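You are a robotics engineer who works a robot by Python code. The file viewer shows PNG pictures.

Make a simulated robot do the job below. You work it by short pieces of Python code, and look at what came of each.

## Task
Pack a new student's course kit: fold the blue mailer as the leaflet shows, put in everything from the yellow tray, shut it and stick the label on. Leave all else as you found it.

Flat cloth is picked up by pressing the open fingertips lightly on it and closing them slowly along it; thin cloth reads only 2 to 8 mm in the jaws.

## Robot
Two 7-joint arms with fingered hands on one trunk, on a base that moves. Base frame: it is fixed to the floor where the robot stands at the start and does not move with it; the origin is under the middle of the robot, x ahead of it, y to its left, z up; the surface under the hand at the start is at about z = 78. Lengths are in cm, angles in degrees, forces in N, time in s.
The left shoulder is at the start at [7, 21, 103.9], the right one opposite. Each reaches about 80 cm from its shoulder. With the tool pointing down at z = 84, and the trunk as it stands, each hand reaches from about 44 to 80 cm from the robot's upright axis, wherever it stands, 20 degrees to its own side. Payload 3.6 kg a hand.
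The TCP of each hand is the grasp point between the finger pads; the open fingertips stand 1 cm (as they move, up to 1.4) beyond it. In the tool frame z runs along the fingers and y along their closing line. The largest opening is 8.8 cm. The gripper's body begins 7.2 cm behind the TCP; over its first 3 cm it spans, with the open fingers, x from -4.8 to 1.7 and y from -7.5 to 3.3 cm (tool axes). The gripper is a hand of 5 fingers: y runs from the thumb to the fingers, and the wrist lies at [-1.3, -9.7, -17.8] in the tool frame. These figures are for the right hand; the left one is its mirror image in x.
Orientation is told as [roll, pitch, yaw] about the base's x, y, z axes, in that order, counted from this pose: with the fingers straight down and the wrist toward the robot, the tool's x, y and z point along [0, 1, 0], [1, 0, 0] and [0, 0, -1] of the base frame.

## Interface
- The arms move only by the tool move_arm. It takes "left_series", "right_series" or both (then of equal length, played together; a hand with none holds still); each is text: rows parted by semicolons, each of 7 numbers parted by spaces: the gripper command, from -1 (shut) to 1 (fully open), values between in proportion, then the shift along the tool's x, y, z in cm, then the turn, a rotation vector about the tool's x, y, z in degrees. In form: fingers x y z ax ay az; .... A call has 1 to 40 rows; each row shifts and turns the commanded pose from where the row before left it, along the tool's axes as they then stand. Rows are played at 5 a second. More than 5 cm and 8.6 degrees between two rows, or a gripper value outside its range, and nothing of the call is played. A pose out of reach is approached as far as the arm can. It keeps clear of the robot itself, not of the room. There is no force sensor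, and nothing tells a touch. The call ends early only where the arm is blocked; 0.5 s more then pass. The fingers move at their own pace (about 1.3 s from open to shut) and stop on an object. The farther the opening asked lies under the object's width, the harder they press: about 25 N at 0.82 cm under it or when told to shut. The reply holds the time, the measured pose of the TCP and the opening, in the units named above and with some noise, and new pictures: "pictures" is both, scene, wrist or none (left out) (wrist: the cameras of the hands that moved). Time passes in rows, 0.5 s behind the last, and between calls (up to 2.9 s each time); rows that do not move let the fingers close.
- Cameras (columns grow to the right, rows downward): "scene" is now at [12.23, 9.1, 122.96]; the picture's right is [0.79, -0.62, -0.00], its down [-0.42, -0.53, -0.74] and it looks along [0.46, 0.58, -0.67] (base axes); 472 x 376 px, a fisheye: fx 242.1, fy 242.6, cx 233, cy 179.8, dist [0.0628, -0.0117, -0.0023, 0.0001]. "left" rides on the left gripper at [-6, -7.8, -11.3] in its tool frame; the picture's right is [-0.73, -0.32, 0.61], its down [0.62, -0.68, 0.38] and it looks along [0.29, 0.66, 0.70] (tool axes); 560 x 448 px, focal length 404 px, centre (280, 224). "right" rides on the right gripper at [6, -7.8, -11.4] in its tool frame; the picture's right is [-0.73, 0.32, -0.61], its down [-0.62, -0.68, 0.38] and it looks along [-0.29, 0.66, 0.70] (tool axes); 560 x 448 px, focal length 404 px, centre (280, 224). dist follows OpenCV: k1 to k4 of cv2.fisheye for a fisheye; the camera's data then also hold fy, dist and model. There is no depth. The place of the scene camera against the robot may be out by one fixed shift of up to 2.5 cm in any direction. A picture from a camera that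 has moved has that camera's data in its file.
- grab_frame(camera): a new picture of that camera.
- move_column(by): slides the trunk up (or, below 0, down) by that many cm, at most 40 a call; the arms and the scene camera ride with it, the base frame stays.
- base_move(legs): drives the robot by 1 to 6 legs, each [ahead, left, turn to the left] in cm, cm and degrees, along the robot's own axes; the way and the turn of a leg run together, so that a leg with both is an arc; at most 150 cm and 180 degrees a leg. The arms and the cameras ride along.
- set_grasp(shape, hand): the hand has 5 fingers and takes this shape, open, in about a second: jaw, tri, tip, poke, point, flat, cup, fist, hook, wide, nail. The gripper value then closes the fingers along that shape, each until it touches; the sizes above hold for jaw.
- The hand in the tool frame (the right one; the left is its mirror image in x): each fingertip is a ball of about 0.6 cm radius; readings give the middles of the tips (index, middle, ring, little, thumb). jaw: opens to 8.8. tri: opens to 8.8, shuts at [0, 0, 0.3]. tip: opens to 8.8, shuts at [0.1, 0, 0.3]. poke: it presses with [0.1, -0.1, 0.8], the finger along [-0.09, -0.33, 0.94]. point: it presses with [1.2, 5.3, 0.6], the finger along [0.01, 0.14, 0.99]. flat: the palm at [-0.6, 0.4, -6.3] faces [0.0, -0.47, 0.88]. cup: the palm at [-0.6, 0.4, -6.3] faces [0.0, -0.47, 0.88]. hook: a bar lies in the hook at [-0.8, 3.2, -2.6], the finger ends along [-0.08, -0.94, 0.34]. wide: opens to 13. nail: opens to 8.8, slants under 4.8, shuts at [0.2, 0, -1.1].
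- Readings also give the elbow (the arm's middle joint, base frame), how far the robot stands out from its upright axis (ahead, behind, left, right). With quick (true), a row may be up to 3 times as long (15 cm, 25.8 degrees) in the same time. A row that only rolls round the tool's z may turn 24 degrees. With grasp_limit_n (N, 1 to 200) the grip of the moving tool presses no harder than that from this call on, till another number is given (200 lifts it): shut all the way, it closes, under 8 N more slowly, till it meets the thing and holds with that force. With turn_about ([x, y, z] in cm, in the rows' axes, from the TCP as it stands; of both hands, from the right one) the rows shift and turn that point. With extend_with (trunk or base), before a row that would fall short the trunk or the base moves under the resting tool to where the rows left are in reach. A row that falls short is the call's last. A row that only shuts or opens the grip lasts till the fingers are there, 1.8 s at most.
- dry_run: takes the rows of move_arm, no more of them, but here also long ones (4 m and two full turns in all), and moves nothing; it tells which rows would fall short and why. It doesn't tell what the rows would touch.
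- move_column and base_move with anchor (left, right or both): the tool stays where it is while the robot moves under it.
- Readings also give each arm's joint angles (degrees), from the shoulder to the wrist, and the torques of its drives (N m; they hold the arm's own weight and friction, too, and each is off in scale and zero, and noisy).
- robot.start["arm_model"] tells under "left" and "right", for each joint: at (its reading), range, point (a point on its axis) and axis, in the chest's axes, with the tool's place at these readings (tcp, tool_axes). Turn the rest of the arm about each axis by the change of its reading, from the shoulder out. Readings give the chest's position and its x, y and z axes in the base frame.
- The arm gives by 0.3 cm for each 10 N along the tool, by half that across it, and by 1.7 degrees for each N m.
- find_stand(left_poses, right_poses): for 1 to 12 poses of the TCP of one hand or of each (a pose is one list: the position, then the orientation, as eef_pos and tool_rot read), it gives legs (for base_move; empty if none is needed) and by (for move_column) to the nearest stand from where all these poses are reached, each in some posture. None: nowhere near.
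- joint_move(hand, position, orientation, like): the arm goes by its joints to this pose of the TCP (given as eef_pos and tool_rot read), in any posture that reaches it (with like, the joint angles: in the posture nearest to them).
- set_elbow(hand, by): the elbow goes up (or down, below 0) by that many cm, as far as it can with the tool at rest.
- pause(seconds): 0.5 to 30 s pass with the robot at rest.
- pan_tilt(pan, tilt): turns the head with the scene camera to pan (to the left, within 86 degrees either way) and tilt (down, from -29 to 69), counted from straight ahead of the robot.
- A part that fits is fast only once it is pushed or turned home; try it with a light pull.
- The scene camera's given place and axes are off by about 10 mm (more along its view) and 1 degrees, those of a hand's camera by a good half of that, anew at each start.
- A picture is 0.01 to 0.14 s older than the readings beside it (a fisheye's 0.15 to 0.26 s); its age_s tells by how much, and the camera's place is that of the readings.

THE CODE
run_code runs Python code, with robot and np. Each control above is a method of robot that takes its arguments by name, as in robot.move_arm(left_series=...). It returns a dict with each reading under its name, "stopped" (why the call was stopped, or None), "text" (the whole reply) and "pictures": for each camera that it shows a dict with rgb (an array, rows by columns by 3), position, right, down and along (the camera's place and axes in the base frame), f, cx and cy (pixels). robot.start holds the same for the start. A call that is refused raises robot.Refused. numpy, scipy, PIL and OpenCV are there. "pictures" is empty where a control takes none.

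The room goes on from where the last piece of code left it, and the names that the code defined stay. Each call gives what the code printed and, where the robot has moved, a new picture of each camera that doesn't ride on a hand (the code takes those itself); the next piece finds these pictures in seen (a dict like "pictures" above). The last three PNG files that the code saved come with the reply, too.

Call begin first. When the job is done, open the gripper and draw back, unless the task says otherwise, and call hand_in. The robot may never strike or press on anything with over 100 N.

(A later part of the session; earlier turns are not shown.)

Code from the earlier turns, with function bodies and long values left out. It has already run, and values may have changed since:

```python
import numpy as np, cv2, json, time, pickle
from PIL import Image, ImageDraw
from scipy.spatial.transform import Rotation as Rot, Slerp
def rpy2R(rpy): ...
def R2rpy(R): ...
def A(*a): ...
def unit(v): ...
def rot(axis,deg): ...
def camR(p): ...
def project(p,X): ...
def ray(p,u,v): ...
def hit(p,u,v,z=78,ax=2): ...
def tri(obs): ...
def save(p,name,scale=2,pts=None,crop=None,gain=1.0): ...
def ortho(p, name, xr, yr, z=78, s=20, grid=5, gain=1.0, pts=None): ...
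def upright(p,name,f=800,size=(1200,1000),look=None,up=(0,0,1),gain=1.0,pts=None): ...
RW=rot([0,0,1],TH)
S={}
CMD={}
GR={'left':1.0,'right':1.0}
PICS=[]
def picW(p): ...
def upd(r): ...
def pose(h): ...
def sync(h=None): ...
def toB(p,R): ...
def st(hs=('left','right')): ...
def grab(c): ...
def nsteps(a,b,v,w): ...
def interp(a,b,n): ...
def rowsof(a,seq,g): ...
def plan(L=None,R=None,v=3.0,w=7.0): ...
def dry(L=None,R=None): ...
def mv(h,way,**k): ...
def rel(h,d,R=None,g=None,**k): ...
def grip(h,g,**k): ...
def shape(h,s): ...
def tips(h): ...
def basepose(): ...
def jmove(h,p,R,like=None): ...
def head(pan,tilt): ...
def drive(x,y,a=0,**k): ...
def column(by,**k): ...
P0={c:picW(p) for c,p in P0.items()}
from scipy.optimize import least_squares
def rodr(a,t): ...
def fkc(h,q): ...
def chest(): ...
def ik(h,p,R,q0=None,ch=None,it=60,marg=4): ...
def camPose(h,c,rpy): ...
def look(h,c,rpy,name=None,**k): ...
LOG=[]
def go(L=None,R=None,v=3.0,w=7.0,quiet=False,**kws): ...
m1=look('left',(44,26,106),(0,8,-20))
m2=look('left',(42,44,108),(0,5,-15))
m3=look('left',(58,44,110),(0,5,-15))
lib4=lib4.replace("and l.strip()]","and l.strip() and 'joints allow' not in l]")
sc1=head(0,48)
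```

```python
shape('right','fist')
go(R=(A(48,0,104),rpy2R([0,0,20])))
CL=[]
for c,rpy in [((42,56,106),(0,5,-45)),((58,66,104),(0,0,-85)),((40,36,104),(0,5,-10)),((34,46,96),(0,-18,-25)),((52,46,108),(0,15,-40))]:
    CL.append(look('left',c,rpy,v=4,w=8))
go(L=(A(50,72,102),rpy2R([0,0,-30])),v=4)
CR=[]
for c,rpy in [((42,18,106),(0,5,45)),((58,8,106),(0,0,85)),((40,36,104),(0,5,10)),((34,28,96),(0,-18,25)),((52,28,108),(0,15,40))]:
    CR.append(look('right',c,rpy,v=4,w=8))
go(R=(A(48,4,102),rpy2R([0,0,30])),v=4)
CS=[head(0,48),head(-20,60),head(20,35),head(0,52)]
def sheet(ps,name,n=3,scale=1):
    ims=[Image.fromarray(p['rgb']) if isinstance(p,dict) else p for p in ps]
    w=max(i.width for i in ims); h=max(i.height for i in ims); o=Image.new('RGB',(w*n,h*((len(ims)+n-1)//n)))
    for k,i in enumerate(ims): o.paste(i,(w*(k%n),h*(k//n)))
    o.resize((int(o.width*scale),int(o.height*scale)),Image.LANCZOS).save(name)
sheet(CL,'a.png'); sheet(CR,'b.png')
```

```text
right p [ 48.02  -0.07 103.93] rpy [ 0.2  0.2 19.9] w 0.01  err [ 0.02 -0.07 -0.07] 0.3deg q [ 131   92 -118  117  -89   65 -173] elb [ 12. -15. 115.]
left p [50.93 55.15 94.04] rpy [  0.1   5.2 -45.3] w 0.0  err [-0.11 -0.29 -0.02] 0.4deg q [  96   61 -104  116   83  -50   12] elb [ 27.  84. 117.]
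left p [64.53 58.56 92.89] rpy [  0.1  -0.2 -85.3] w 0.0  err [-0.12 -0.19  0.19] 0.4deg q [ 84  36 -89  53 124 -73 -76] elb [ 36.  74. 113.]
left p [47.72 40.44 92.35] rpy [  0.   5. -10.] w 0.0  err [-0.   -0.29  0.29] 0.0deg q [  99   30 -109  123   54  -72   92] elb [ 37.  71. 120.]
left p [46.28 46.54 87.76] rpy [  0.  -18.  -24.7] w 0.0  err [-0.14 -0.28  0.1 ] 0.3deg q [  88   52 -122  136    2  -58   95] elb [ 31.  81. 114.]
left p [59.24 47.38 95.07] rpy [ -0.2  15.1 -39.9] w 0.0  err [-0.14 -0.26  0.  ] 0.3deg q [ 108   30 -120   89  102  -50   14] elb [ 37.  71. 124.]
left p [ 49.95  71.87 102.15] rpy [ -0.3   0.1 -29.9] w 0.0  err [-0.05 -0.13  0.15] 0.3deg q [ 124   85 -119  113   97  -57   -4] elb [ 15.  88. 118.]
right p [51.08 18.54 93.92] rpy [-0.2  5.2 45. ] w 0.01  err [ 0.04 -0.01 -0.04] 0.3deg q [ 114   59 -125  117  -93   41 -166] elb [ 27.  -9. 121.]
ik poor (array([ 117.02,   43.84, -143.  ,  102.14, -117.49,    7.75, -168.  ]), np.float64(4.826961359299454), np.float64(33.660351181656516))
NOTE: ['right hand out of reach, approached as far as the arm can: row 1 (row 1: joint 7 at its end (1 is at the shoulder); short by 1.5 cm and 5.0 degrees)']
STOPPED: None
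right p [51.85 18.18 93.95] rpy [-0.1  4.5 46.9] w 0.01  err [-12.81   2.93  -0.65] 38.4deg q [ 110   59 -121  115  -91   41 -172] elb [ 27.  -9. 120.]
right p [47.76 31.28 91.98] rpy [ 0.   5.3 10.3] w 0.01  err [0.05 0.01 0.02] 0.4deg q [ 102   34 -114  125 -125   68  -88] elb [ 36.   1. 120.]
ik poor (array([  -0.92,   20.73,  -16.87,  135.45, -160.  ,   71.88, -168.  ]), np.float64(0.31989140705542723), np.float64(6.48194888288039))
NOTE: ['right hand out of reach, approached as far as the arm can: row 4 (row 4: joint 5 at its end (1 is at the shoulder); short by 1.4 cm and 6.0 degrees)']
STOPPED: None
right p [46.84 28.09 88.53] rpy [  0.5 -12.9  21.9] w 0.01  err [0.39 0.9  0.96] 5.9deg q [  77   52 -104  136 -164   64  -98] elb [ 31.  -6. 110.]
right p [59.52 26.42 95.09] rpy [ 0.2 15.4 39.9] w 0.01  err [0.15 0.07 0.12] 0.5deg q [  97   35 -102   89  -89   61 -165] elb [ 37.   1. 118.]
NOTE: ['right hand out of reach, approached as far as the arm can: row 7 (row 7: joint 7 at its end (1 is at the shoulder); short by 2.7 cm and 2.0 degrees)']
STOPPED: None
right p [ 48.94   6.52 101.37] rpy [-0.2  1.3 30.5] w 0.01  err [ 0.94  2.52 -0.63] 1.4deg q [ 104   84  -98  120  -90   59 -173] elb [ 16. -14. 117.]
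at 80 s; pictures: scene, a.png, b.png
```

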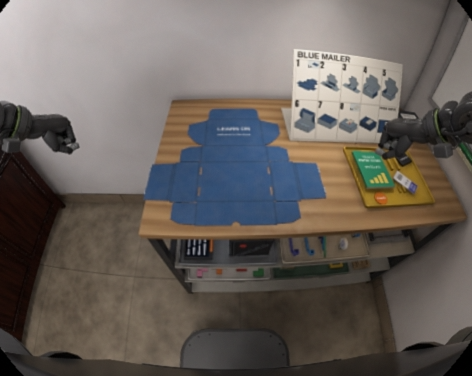

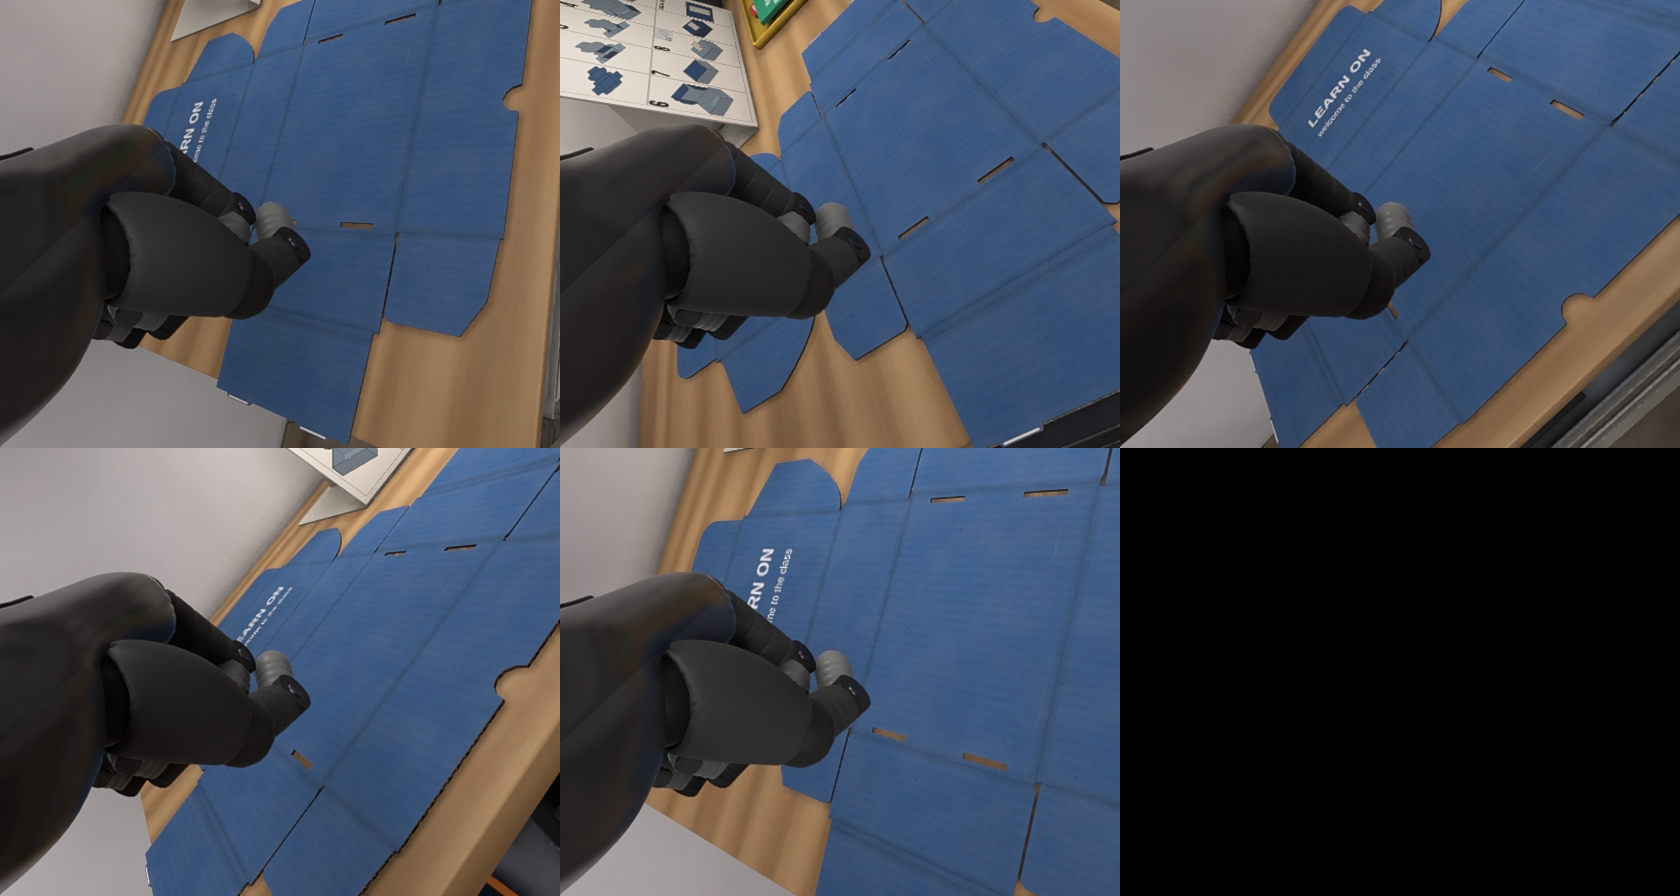

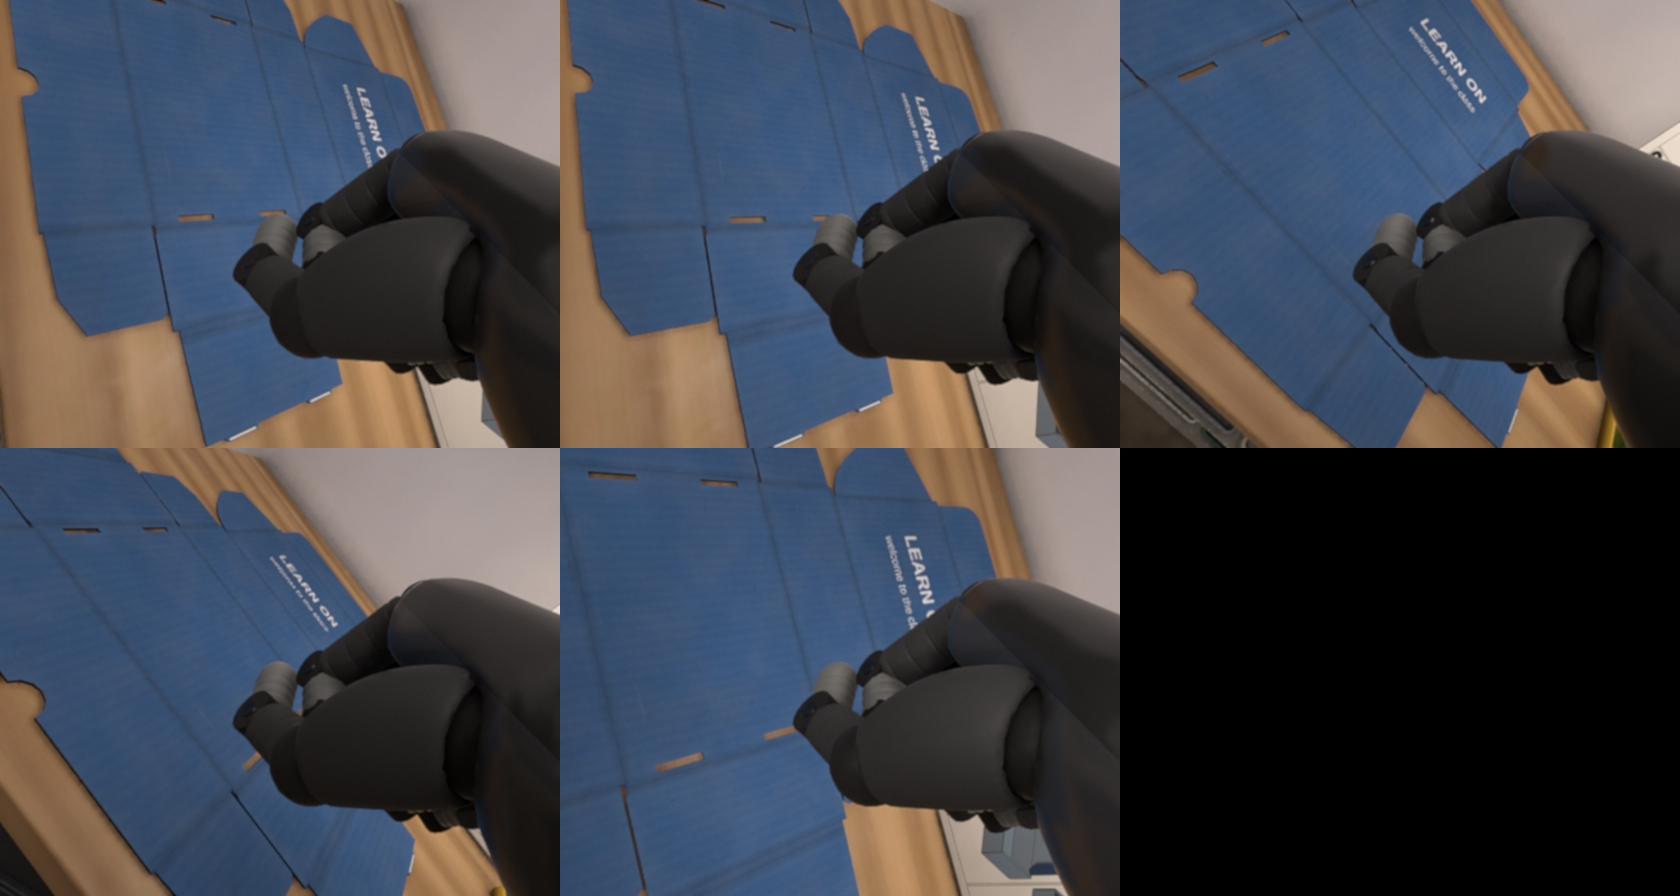

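```python
from scipy.ndimage import map_coordinates, gaussian_filter
V0=dict(f0=(-14.2,1.5),f1=(-14.2,10.45),e0=(-13.9,10.5),e1=(-13.65,14.7),e2=(-12.3,17.0),e3=(-7.4,17.0),
        i0=(-6.75,18.1),i1=(-6.4,25.6),i2=(6.4,25.6),i3=(6.75,18.1),
        b3=(7.6,17.0),b2=(12.3,17.0),b1=(13.65,14.7),b0=(13.9,10.5),
        w1=(19.9,15.7),w2=(24.8,15.7),w3=(26.9,9.5),t0=(27.7,8.95),t1=(32.2,8.95),t2=(34.0,7.0),t3=(34.0,0.0),
        s0=(-5.1,9.9),s1=(-2.3,9.9),s2=(-2.3,10.35),s3=(-5.1,10.35),r0=(2.3,9.9),r1=(5.1,9.9),r2=(5.1,10.35),r3=(2.3,10.35))
SEG=[('f0','f1'),('e0','e1'),('e1','e2'),('e2','e3'),('i0','i1'),('i1','i2'),('i2','i3'),('b3','b2'),('b2','b1'),('b1','b0'),('w1','w2'),('w2','w3'),('t0','t1'),('t2','t3')]
keys=list(V0)
def corr(p,c):
    q=dict(p); Rc=camR(p); q['position']=p['position']+Rc.T@c[:3]
    Rn=Rot.from_rotvec(np.radians(c[3:6])).as_matrix()@Rc; q['right'],q['down'],q['along']=Rn
    if len(c)>6: q['position']=q['position']+c[6:9]
    return q
views=CL+[m1,m2,m3]+CR+CS
for p in views:
    f=p['rgb'].astype(float); p['bl']=gaussian_filter(f[...,2]-f[...,0],0.6)
def unpack(x):
    return dict(left=x[0:6],right=x[6:12],scene=x[12:21]),x[21:25],x[25:].reshape(-1,2)
def world(bp,uv):
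    uv=np.atleast_2d(uv); c,s=np.cos(np.radians(bp[2])),np.sin(np.radians(bp[2]))
    return np.stack([bp[0]+c*uv[:,0]-s*uv[:,1],bp[1]+s*uv[:,0]+c*uv[:,1],np.full(len(uv),bp[3])],1)
x0=np.r_[np.zeros(21),61.45,37.3,0,78.2,np.array([V0[k] for k in keys]).ravel()]
def measure(x,rng):
    C,bp,V=unpack(x); M=[]
    for vi,p in enumerate(views):
        q=corr(p,C[p['cam']]); H,Wd=p['bl'].shape; rows=[]
        for sg in (1,-1):
            for a,b in SEG:
                ia,ib=keys.index(a),keys.index(b); Aa,Bb=V[ia]*[1,sg],V[ib]*[1,sg]; L=np.linalg.norm(Bb-Aa)
                for t in np.linspace(0.15,0.85,max(3,int(L/0.8))):
                    if (a,b)==('i1','i2') and 0.08<abs(t-0.5)<0.43 and abs(t-.5)>0.14: continue
                    P=Aa+(Bb-Aa)*t; d=(Bb-Aa)/L; n=A(-d[1],d[0])*sg
                    uv=project(q,world(bp,[P,P+d*0.1,P+n*0.1])); td=unit(uv[1]-uv[0]); nn=A(-td[1],td[0])
                    if nn@(uv[2]-uv[0])<0: nn=-nn
                    r=rng if p['cam']!='scene' else rng*0.6
                    if not(r+4<uv[0,0]<Wd-r-4 and r+4<uv[0,1]<H-r-4): continue
                    ss=np.arange(-r-2,r+2.01,0.25); pr=map_coordinates(p['bl'],[uv[0,1]+nn[1]*ss-.5,uv[0,0]+nn[0]*ss-.5],order=1)
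                    if pr[0]<25 or pr[-1]>-20: continue
                    thr=(pr[0]+pr[-1])/2; k=np.argmax(pr<thr); s=ss[k-1]+0.25*(pr[k-1]-thr)/(pr[k-1]-pr[k])
                    rows.append((ia,ib,t,sg,*(uv[0]+nn*s),*nn))
        M.append(np.array(rows))
    return M
def res(x,M):
    C,bp,V=unpack(x); out=[]
    for p,m in zip(views,M):
        if len(m)==0: continue
        q=corr(p,C[p['cam']]); ia=m[:,0].astype(int); ib=m[:,1].astype(int)
        P=V[ia]+(V[ib]-V[ia])*m[:,2:3]; P[:,1]*=m[:,3]
        out.append(((project(q,world(bp,P))-m[:,4:6])*m[:,6:8]).sum(1))
    pr=np.r_[x[:12]/0.6,x[12:18]/1.0,x[18:21]/1.5,(x[25:]-x0[25:])/0.3]*2
    return np.r_[np.concatenate(out),pr]
x=x0.copy()
for rng in (14,12,8,5,4):
    M=measure(x,rng); s=least_squares(res,x,args=(M,),loss='soft_l1',f_scale=1.0); x=s.x
    r=res(x,M); print(rng,[len(m) for m in M],np.sqrt(np.mean(r**2)))
C,bp,V=unpack(x); print(C,bp); print({k:tuple(np.round(v,2).tolist()) for k,v in zip(keys,V)})
```

```text
14 [72, 68, 43, 49, 35, 81, 59, 51, 49, 41, 38, 30, 27, 160, 160, 160, 160] 0.7660644843860918
12 [77, 73, 41, 54, 35, 84, 60, 53, 72, 70, 50, 60, 25, 164, 164, 165, 164] 0.6936809429107696
8 [79, 76, 50, 72, 42, 91, 61, 56, 77, 73, 53, 62, 28, 166, 166, 167, 166] 0.6829455342883877
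5 [80, 79, 55, 74, 44, 91, 62, 58, 78, 76, 55, 64, 29, 168, 168, 168, 168] 0.6737498360062922
4 [80, 79, 57, 76, 45, 91, 63, 59, 78, 78, 55, 65, 30, 168, 168, 169, 168] 0.6712425614102779
{'left': array([-0.06,  0.24, -0.72, -0.55,  0.52,  0.53]), 'right': array([ 0.84, -0.1 ,  1.02, -0.36,  0.03,  0.67]), 'scene': array([ 0.44, -0.77, -0.42, -0.12, -0.25, -0.2 , -0.02,  1.23, -0.33])} [61.65 37.19  0.88 78.54]
{'f0': (-14.6, 1.5), 'f1': (-14.62, 10.45), 'e0': (-14.43, 10.51), 'e1': (-14.16, 14.78), 'e2': (-12.85, 17.28), 'e3': (-7.4, 17.32), 'i0': (-7.13, 18.11), 'i1': (-6.83, 25.92), 'i2': (6.41, 25.92), 'i3': (6.78, 18.1), 'b3': (7.6, 17.2), 'b2': (12.5, 17.21), 'b1': (13.86, 14.7), 'b0': (14.12, 10.51), 'w1': (19.9, 16.07), 'w2': (25.37, 16.11), 'w3': (27.66, 9.55), 't0': (27.71, 9.39), 't1': (32.21, 9.21), 't2': (34.92, 7.0), 't3': (35.02, 0.0), 's0': (-5.1, 9.9), 's1': (-2.3, 9.9), 's2': (-2.3, 10.35), 's3': (-5.1, 10.35), 'r0': (2.3, 9.9), 'r1': (5.1, 9.9), 'r2': (5.1, 10.35), 'r3': (2.3, 10.35)}
at 80 s; pictures: none, as the robot has not moved
```

```python
def tipoverlay(p,h,tp,c,crop=None,scale=3):
    im=Image.fromarray((255*(p['rgb']/255.)**0.6).astype(np.uint8)).resize((560*scale,448*scale),Image.LANCZOS); d=ImageDraw.Draw(im)
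    for q,col in ((p,(255,0,0)),(corr(p,c),(0,255,0))):
        for t in tp:
            u,v=project(q,t)[0]*scale; r=0.6*q['f']/((t-q['position'])@q['along'])*scale
            d.ellipse([u-r,v-r,u+r,v+r],outline=col)
    return im
ims=[]
for h in ('left','right'):
    s=robot.start; p=RW.T@np.array(s[h+'_eef_pos']); R=RW.T@rpy2R(s[h+'_tool_rot']); tp=np.array(s[h+'_fingertips'])@R.T+p
    ims.append(tipoverlay(P0[h],h,tp,C[h]).crop((400,400,1300,1344)))
sheet(ims,'a.png',2)
ims=[]
for h in ('left','right'):
    p=grab(h); ims.append(tipoverlay(p,h,tips(h),C[h]).crop((500,450,1200,1000)))
sheet(ims,'b.png',2)
```

```text
at 80 s; pictures: a.png, b.png
```

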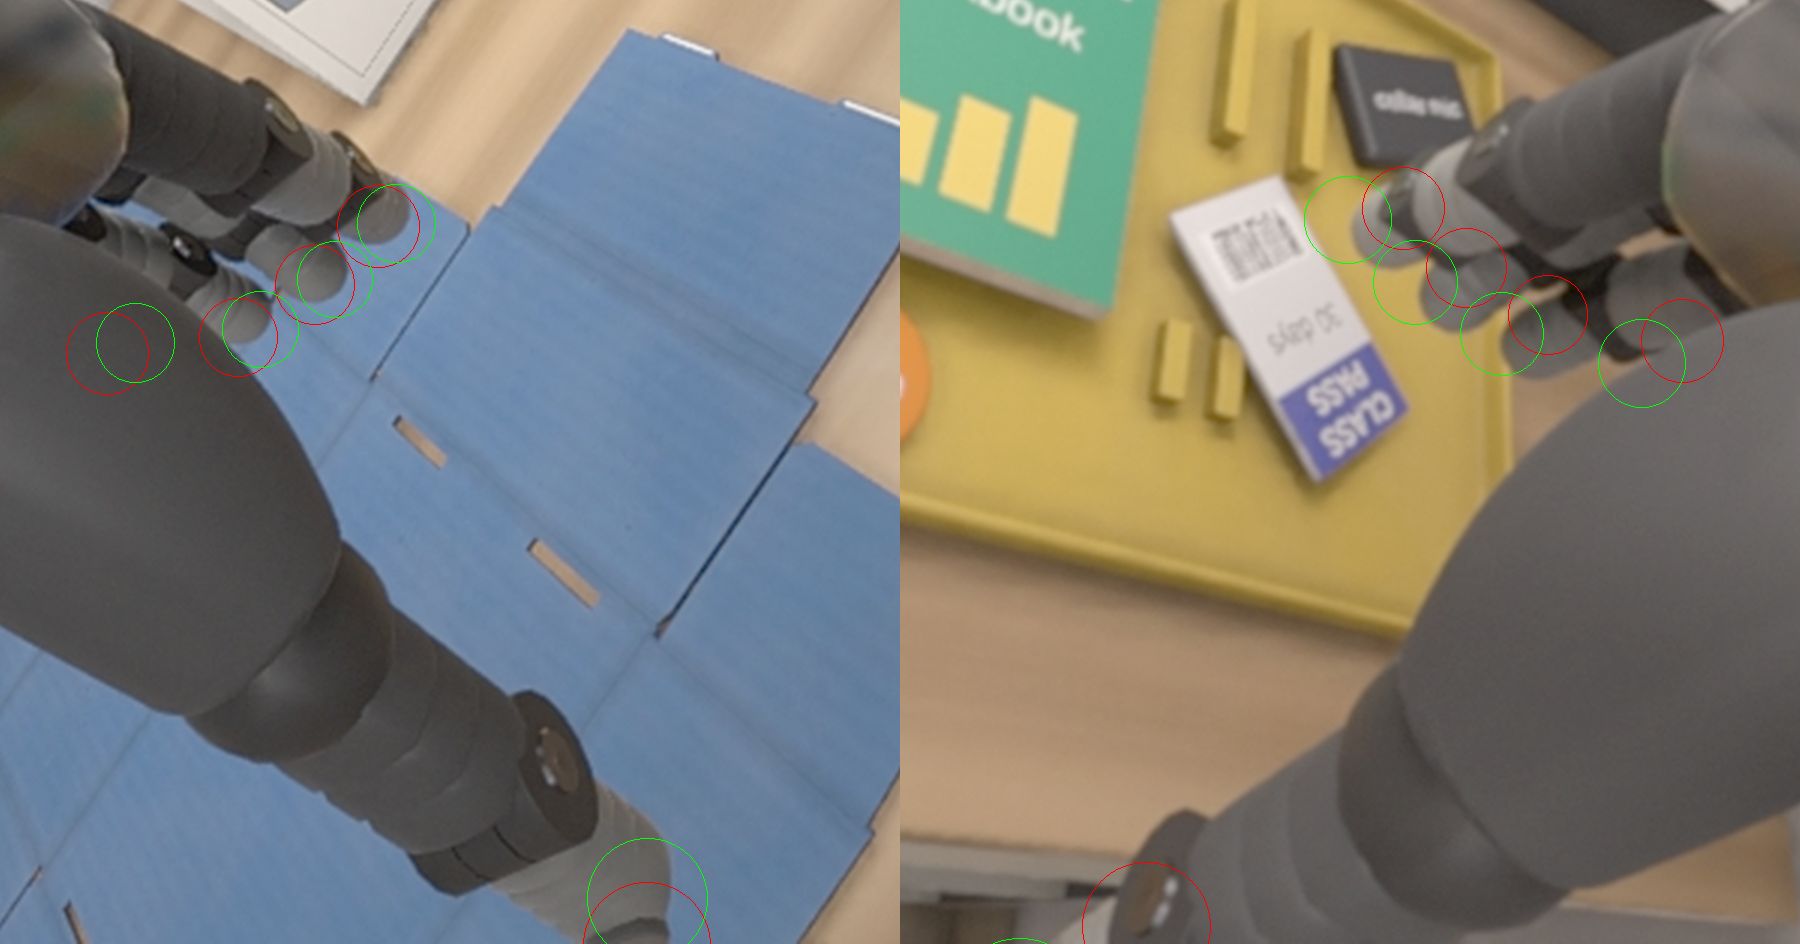

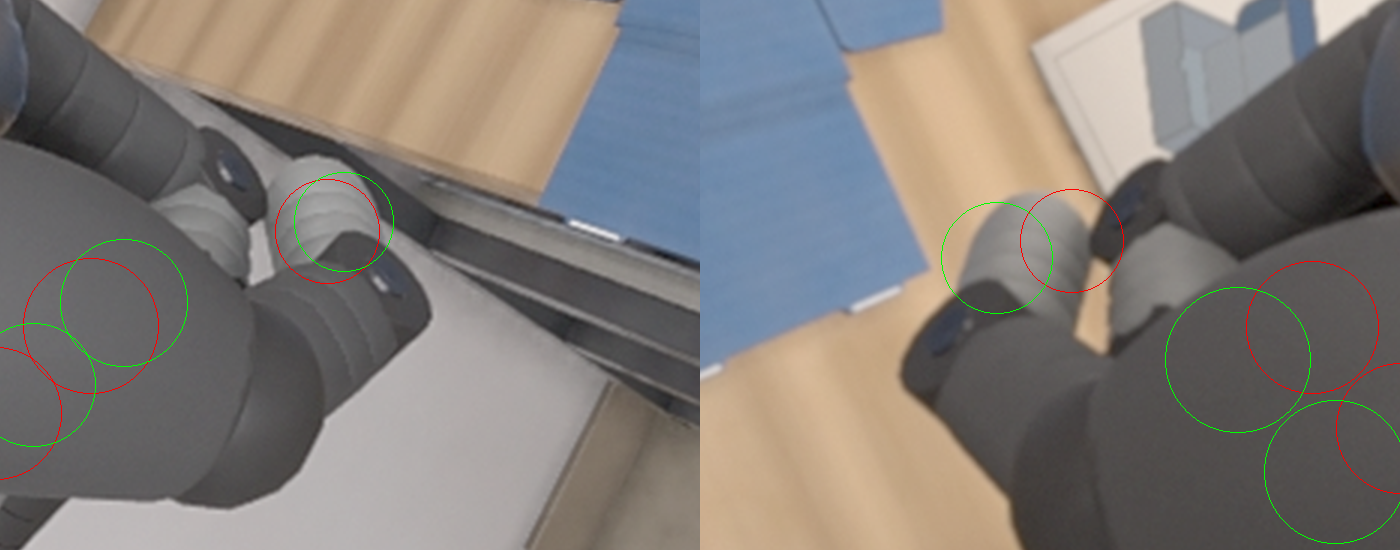

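```python
FT=[]
for h,obs in (('left',[(372,205),(308,265),(232,307)]),('right',[(492,229),(557,292),(640,341)])):
    s=robot.start; p=RW.T@np.array(s[h+'_eef_pos']); R=RW.T@rpy2R(s[h+'_tool_rot']); tp=np.array(s[h+'_fingertips'])@R.T+p
    for t,o in zip(tp,obs): FT.append((P0[h],h,t,(A(*o)+400)/3))
FT.append((PICS[-2],'left',tips('left')[4],(A(322,205)+A(500,450))/3))
FT.append((PICS[-1],'right',tips('right')[4],(A(335,243)+A(500,450))/3))
def res2(x,M):
    C,bp,V=unpack(x)
    return np.r_[res(x,M),np.concatenate([np.tile((project(corr(p,C[h]),t)[0]-o)*1.0,8) for p,h,t,o in FT])]
for rng in (5,4):
    M=measure(x,rng); s=least_squares(res2,x,args=(M,),loss='soft_l1',f_scale=1.5); x=s.x
    r=res(x,M); print(rng,np.sqrt(np.mean(r**2)))
C,bp,V=unpack(x); print(C,bp); print({k:tuple(np.round(v,2).tolist()) for k,v in zip(keys,V)})
print([np.round(project(corr(p,C[h]),t)[0]-o,1) for p,h,t,o in FT])
CAL={k:v.copy() for k,v in C.items()}
ims=[ortho(corr(p,CAL[p['cam']]),None,(42,100),(8,66),z=bp[3],s=14) for p in (CL[0],CL[1],m1,m3,CR[0],CS[0])]
sheet(ims[:2],'a.png',2); sheet(ims[2:4],'b.png',2); sheet(ims[4:],'c.png',2)
```

```text
5 0.7580490111517842
4 0.7502933813979681
{'left': array([ 0.33,  0.53, -0.37, -0.73,  0.7 ,  0.42]), 'right': array([ 0.2 , -0.24,  1.31, -0.06, -0.44,  0.69]), 'scene': array([ 0.34, -0.48, -0.38, -0.2 , -0.36, -0.28,  0.13,  1.3 , -0.67])} [61.52 37.24  0.74 78.21]
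{'f0': (-14.51, 1.5), 'f1': (-14.54, 10.45), 'e0': (-14.35, 10.51), 'e1': (-14.12, 14.73), 'e2': (-12.8, 17.22), 'e3': (-7.4, 17.21), 'i0': (-7.1, 18.11), 'i1': (-6.83, 25.83), 'i2': (6.42, 25.84), 'i3': (6.78, 18.1), 'b3': (7.6, 17.17), 'b2': (12.5, 17.17), 'b1': (13.85, 14.69), 'b0': (14.09, 10.51), 'w1': (19.9, 16.03), 'w2': (25.34, 16.08), 'w3': (27.64, 9.58), 't0': (27.71, 9.35), 't1': (32.21, 9.19), 't2': (34.95, 7.0), 't3': (35.04, 0.0), 's0': (-5.1, 9.9), 's1': (-2.3, 9.9), 's2': (-2.3, 10.35), 's3': (-5.1, 10.35), 'r0': (2.3, 9.9), 'r1': (5.1, 9.9), 'r2': (5.1, 10.35), 'r3': (2.3, 10.35)}
[array([0.5, 0.7]), array([ 1.1, -0.1]), array([1.4, 3. ]), array([-2.4, -1.8]), array([-1.6, -1.6]), array([-0.2, -0.7]), array([-2.3, -1.2]), array([3.7, 7.9])]
at 80 s; pictures: a.png, b.png, c.png
```

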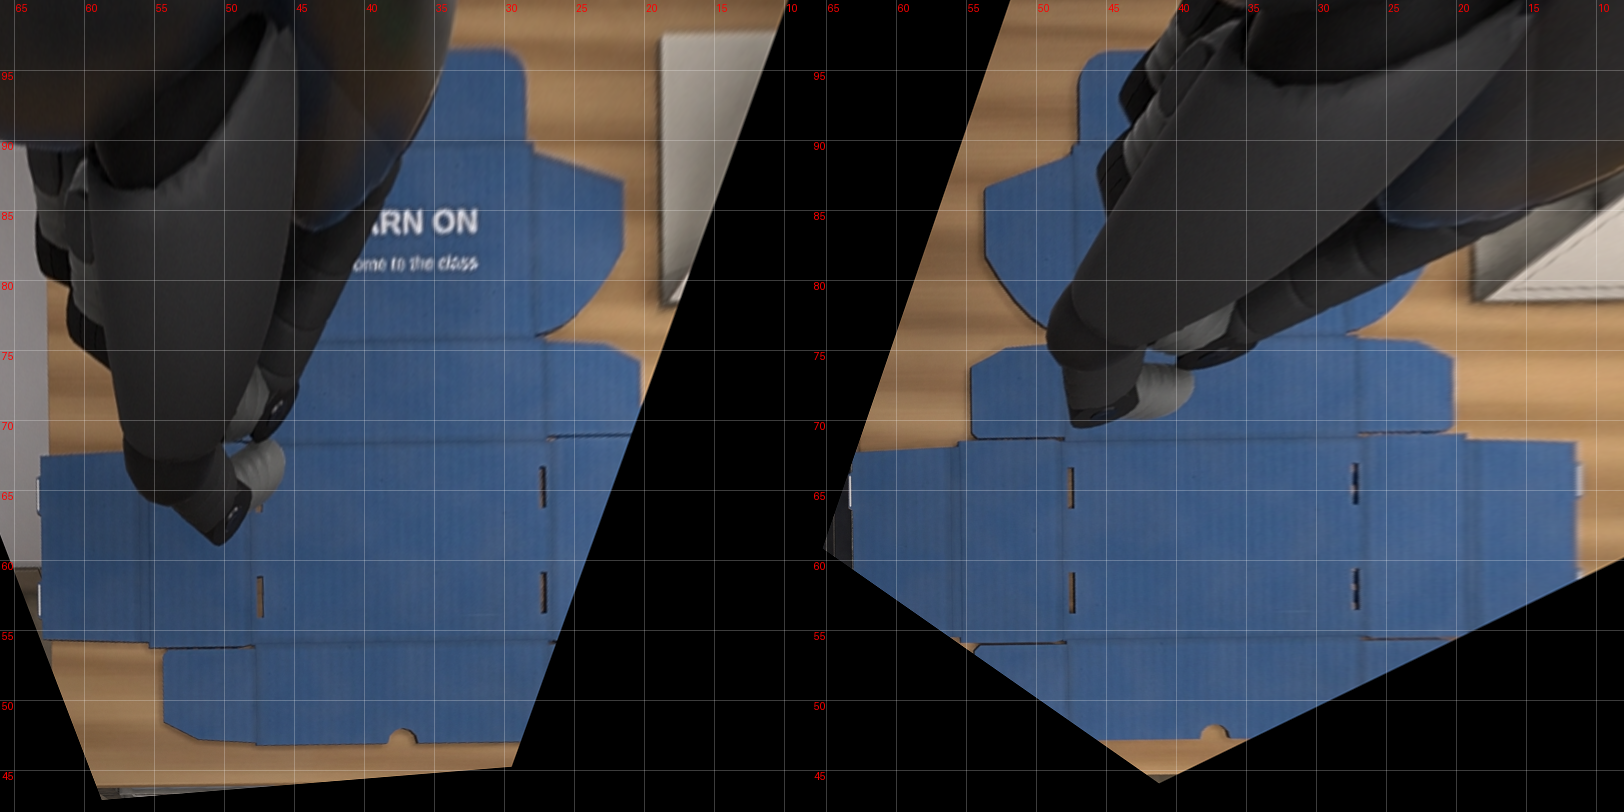

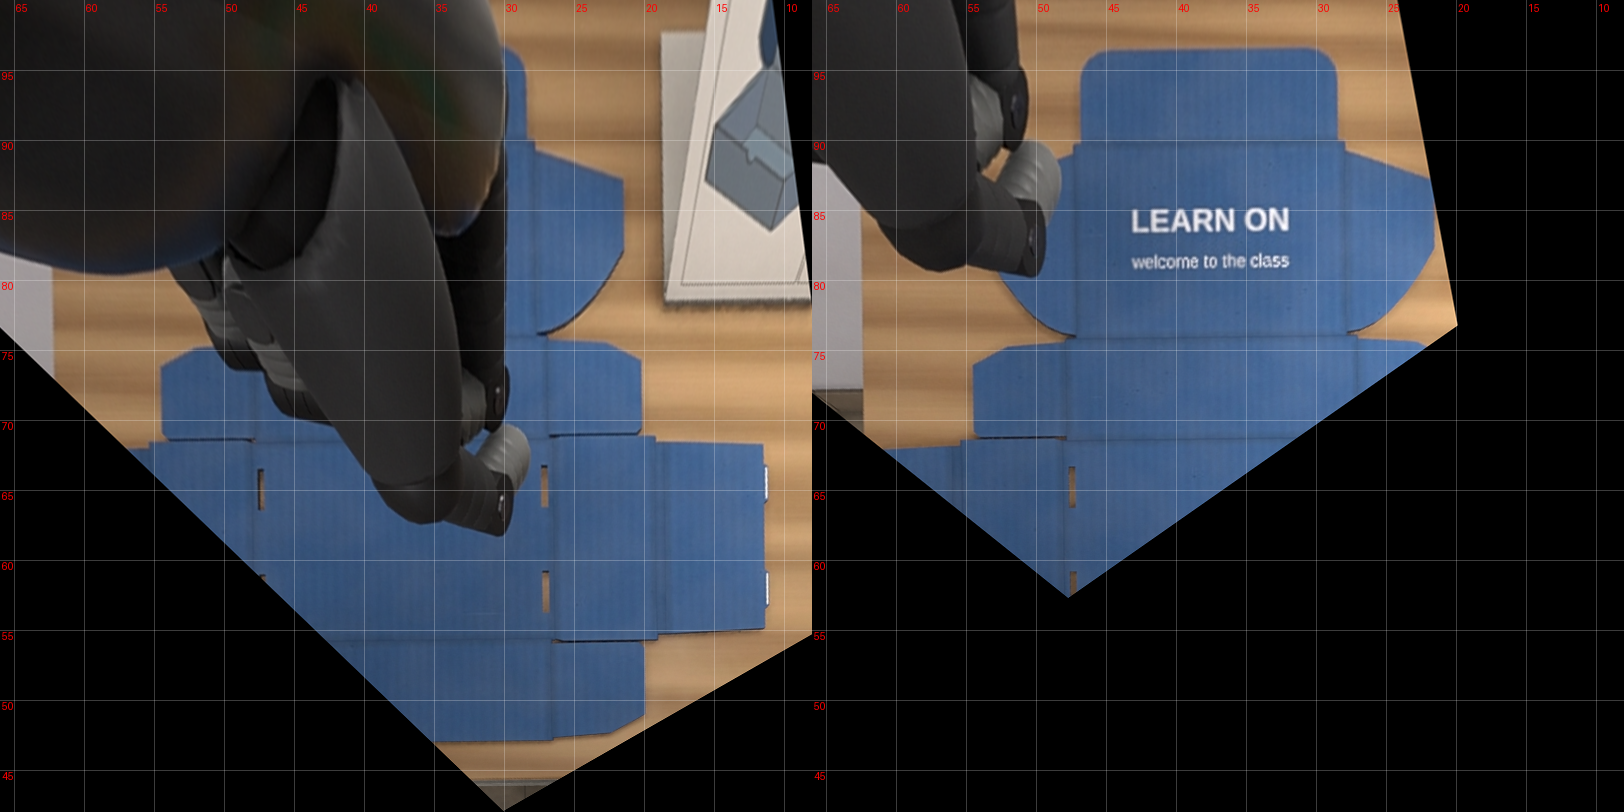

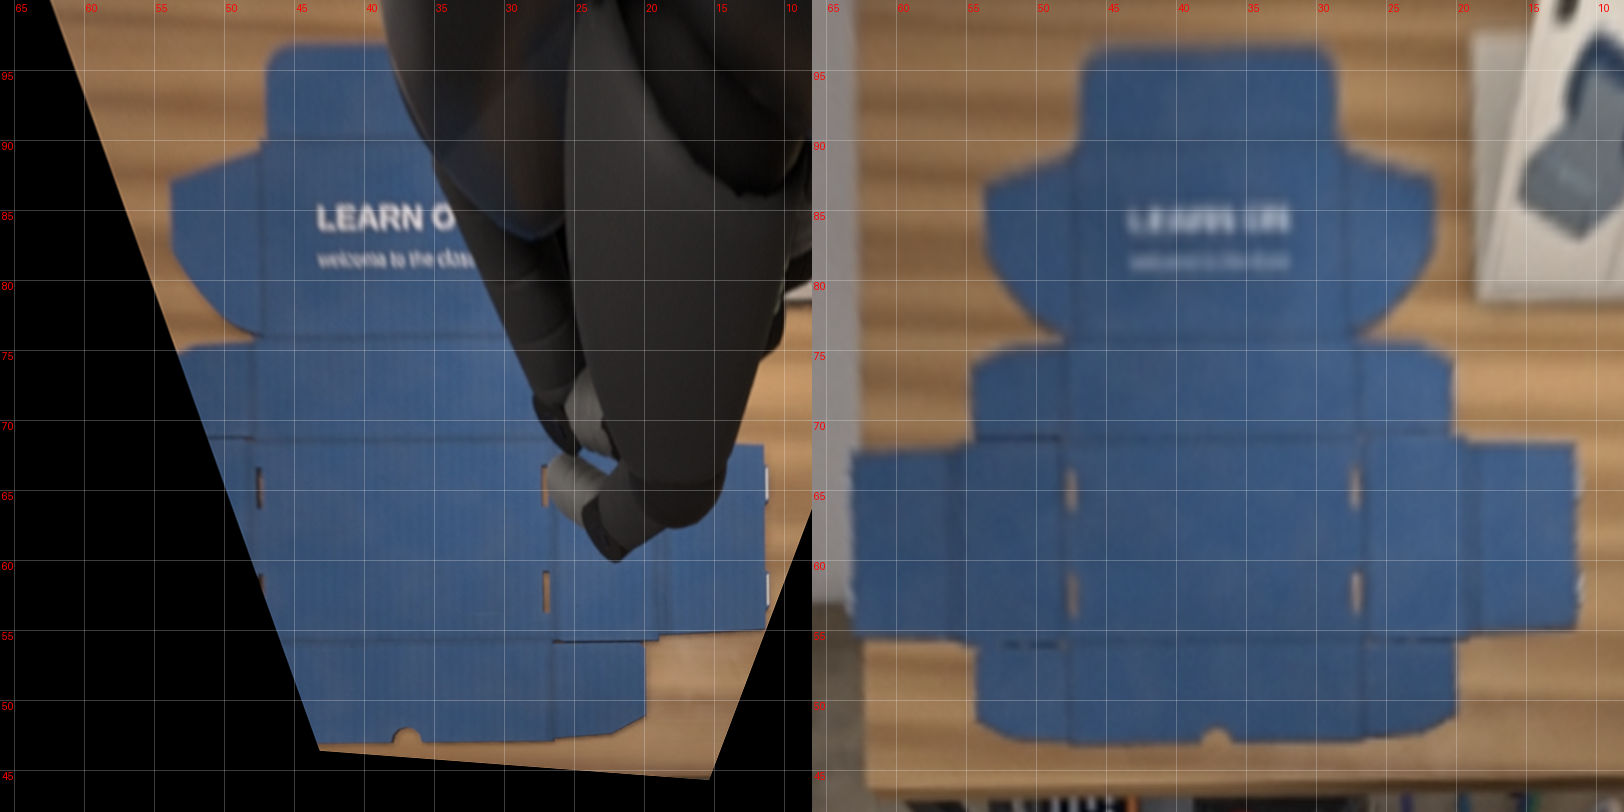

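```python
lib5=r'''
def corr(p,c):
    q=dict(p); Rc=camR(p); q['position']=p['position']+Rc.T@c[:3]
    Rn=Rot.from_rotvec(np.radians(c[3:6])).as_matrix()@Rc; q['right'],q['down'],q['along']=Rn
    if len(c)>6: q['position']=q['position']+c[6:9]
    return q
def grab(c):
    r=robot.grab_frame(camera=c); upd(r); p=picW(r['pictures'][c]); p['cam']=c; p['t']=S.get('time_s')
    p['tools']={h:pose(h) for h in ('left','right')}; p['tips']={h:tips(h) for h in ('left','right')}
    p=corr(p,CAL[c]); PICS.append(p); return p
'''
open('lib5.py','w').write(lib5+'\nCAL='+repr({k:v.tolist() for k,v in CAL.items()})); exec(lib5)
for q in ([100,60,-100,110,90,-55,20],):
    print(ik('right',A(52,14,104),rpy2R([0,0,35]),q0=q)[:3])
go(R=(A(52,14,106),rpy2R([0,0,25])))
qq=ik('right',A(52,14,106),rpy2R([0,0,35]),q0=[100,60,-100,110,90,-55,20])[0]
jmove('right',A(52,14,106),rpy2R([0,0,35]),like=qq)
```

```text
(array([ 98.92,  70.17, -89.28, 117.24,  88.02, -60.76,  14.65]), np.float64(1.6280579355608324e-14), np.float64(3.540070168777004e-14))
right p [ 52.01  13.97 105.92] rpy [ 0.2  0.4 24.7] w 0.01  err [ 0.01 -0.03 -0.08] 0.5deg q [ 113   70 -101  120  -95   62 -151] elb [ 23. -12. 120.]
right p [ 52.02  14.08 106.06] rpy [ 0.   0.  34.9] w 0.01  err [0. 0. 0.] 0.0deg q [ 99  70 -85 117  90 -65  14] elb [ 23. -12. 118.]
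at 85 s; pictures: scene
```

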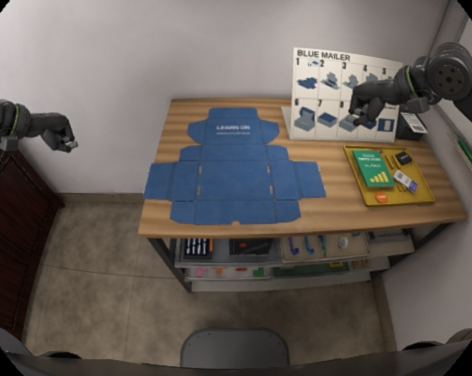

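```python
go(R=(A(54,30,98),rpy2R([0,0,10])))
p,R=camPose('left',(54,58,106),(0,-28,-80)); print(p,ik('left',p,R)[:3])
go(L=(p,R))
HS={}
def side(name):
    im=grab('left'); HS[name]=im; pr,Rr=pose('right')
    print(name,S['right_fingertips'],S['right_gripper_width'])
    q=upright(im,None,f=1000,size=(640,640),look=pr+Rr@A(0,0,-4),gain=1.6)
    o=Image.fromarray(q['rgb']); d=ImageDraw.Draw(o); d.text((5,5),name,fill=(255,0,0))
    for u,v in project(q,np.vstack([tips('right'),pr])): d.ellipse([u-2,v-2,u+2,v+2],outline=(255,0,0))
    return o
ims=[]
shape('right','jaw'); ims.append(side('jaw open'))
grip('right',-1,quiet=True); ims.append(side('jaw shut'))
shape('right','poke'); ims.append(side('poke'))
shape('right','point'); ims.append(side('point'))
shape('right','flat'); ims.append(side('flat'))
shape('right','hook'); ims.append(side('hook'))
sheet(ims,'a.png',3)
ims=[]
shape('right','nail'); ims.append(side('nail open'))
for g in (0.1,-0.2,-0.5,-1):
    grip('right',g,quiet=True); ims.append(side('nail %g'%g))
shape('right','tip'); grip('right',-1,quiet=True); ims.append(side('tip shut'))
sheet(ims,'b.png',3)
```

```text
right p [53.84 30.02 98.1 ] rpy [-0.1  0.1 10.1] w 0.01  err [-0.16  0.02  0.1 ] 0.2deg q [  99   38 -100  118   58  -72   77] elb [ 36.  -1. 119.]
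[62.03 47.04 99.68] (array([ 66.12,  39.06, -58.76,  75.21, 122.1 , -60.64, -61.75]), np.float64(1.0048591735576161e-14), np.float64(3.349896201315058e-14))
left p [61.92 47.13 99.62] rpy [ -0.1 -27.9 -80. ] w 0.0  err [-0.1   0.09 -0.06] 0.1deg q [ 82  43 -85  76 144 -51 -72] elb [ 34.  77. 113.]
jaw open [[0.54, 4.4, 0.35], [-0.97, 4.61, 0.31], [-2.34, 3.92, 0.17], [-3.61, 3.7, -1.2], [0.08, -4.61, 0.21]] 7.96
jaw shut [[0.51, 2.2, 0.31], [-0.94, 0.33, 0.26], [-2.3, 0.37, 0.04], [-3.6, 0.46, -1.21], [0.13, -0.28, 0.28]] 0.14
poke [[0.2, 0.54, 0.42], [-0.74, -0.33, -3.52], [-2.07, -0.56, -4.05], [-3.33, -0.59, -4.49], [0.92, 0.23, -3.32]] 0.01
point [[1.22, 5.42, -0.11], [-0.89, -0.66, -4.57], [-2.04, -0.8, -4.88], [-3.21, -0.89, -5.02], [1.59, 2.83, -2.25]] 8.05
flat [[1.07, 7.83, -1.74], [-0.91, 8.24, -1.0], [-2.73, 7.44, -1.34], [-4.71, 5.39, -2.16], [3.53, 4.76, -3.93]] 0.01
hook [[0.78, 3.12, -1.17], [-0.76, 3.49, -0.67], [-2.39, 2.89, -1.21], [-4.06, 2.23, -2.5], [3.99, 4.16, -3.66]] 3.99
nail open [[0.01, 5.01, 0.25], [-0.77, -0.23, -3.62], [-2.07, -0.44, -4.37], [-3.14, -0.6, -4.89], [0.75, -4.5, 0.23]] 8.4
nail 0.1 [[-0.02, 2.97, -0.99], [-0.73, -0.36, -3.98], [-2.14, -0.67, -4.51], [-3.1, -0.65, -5.24], [0.01, -2.97, -1.0]] 4.99
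nail -0.2 [[0.07, 2.24, -1.04], [-0.81, -0.31, -3.97], [-2.14, -0.67, -4.51], [-3.1, -0.65, -5.24], [0.12, -2.38, -1.14]] 3.51
nail -0.5 [[0.27, 1.73, -1.1], [-0.78, -0.27, -4.07], [-2.14, -0.67, -4.51], [-3.02, -0.78, -5.23], [0.15, -1.81, -1.22]] 2.32
nail -1 [[0.26, 0.27, -1.05], [-0.72, -0.28, -4.1], [-2.11, -0.63, -4.81], [-3.13, -0.7, -5.28], [0.14, -0.58, -1.25]] 0.01
tip shut [[0.35, -0.29, 0.1], [-0.68, -0.28, -4.2], [-2.11, -0.58, -4.74], [-2.96, -0.69, -5.41], [-0.5, -0.08, 0.02]] 0.0
at 113 s; pictures: scene, a.png, b.png
```

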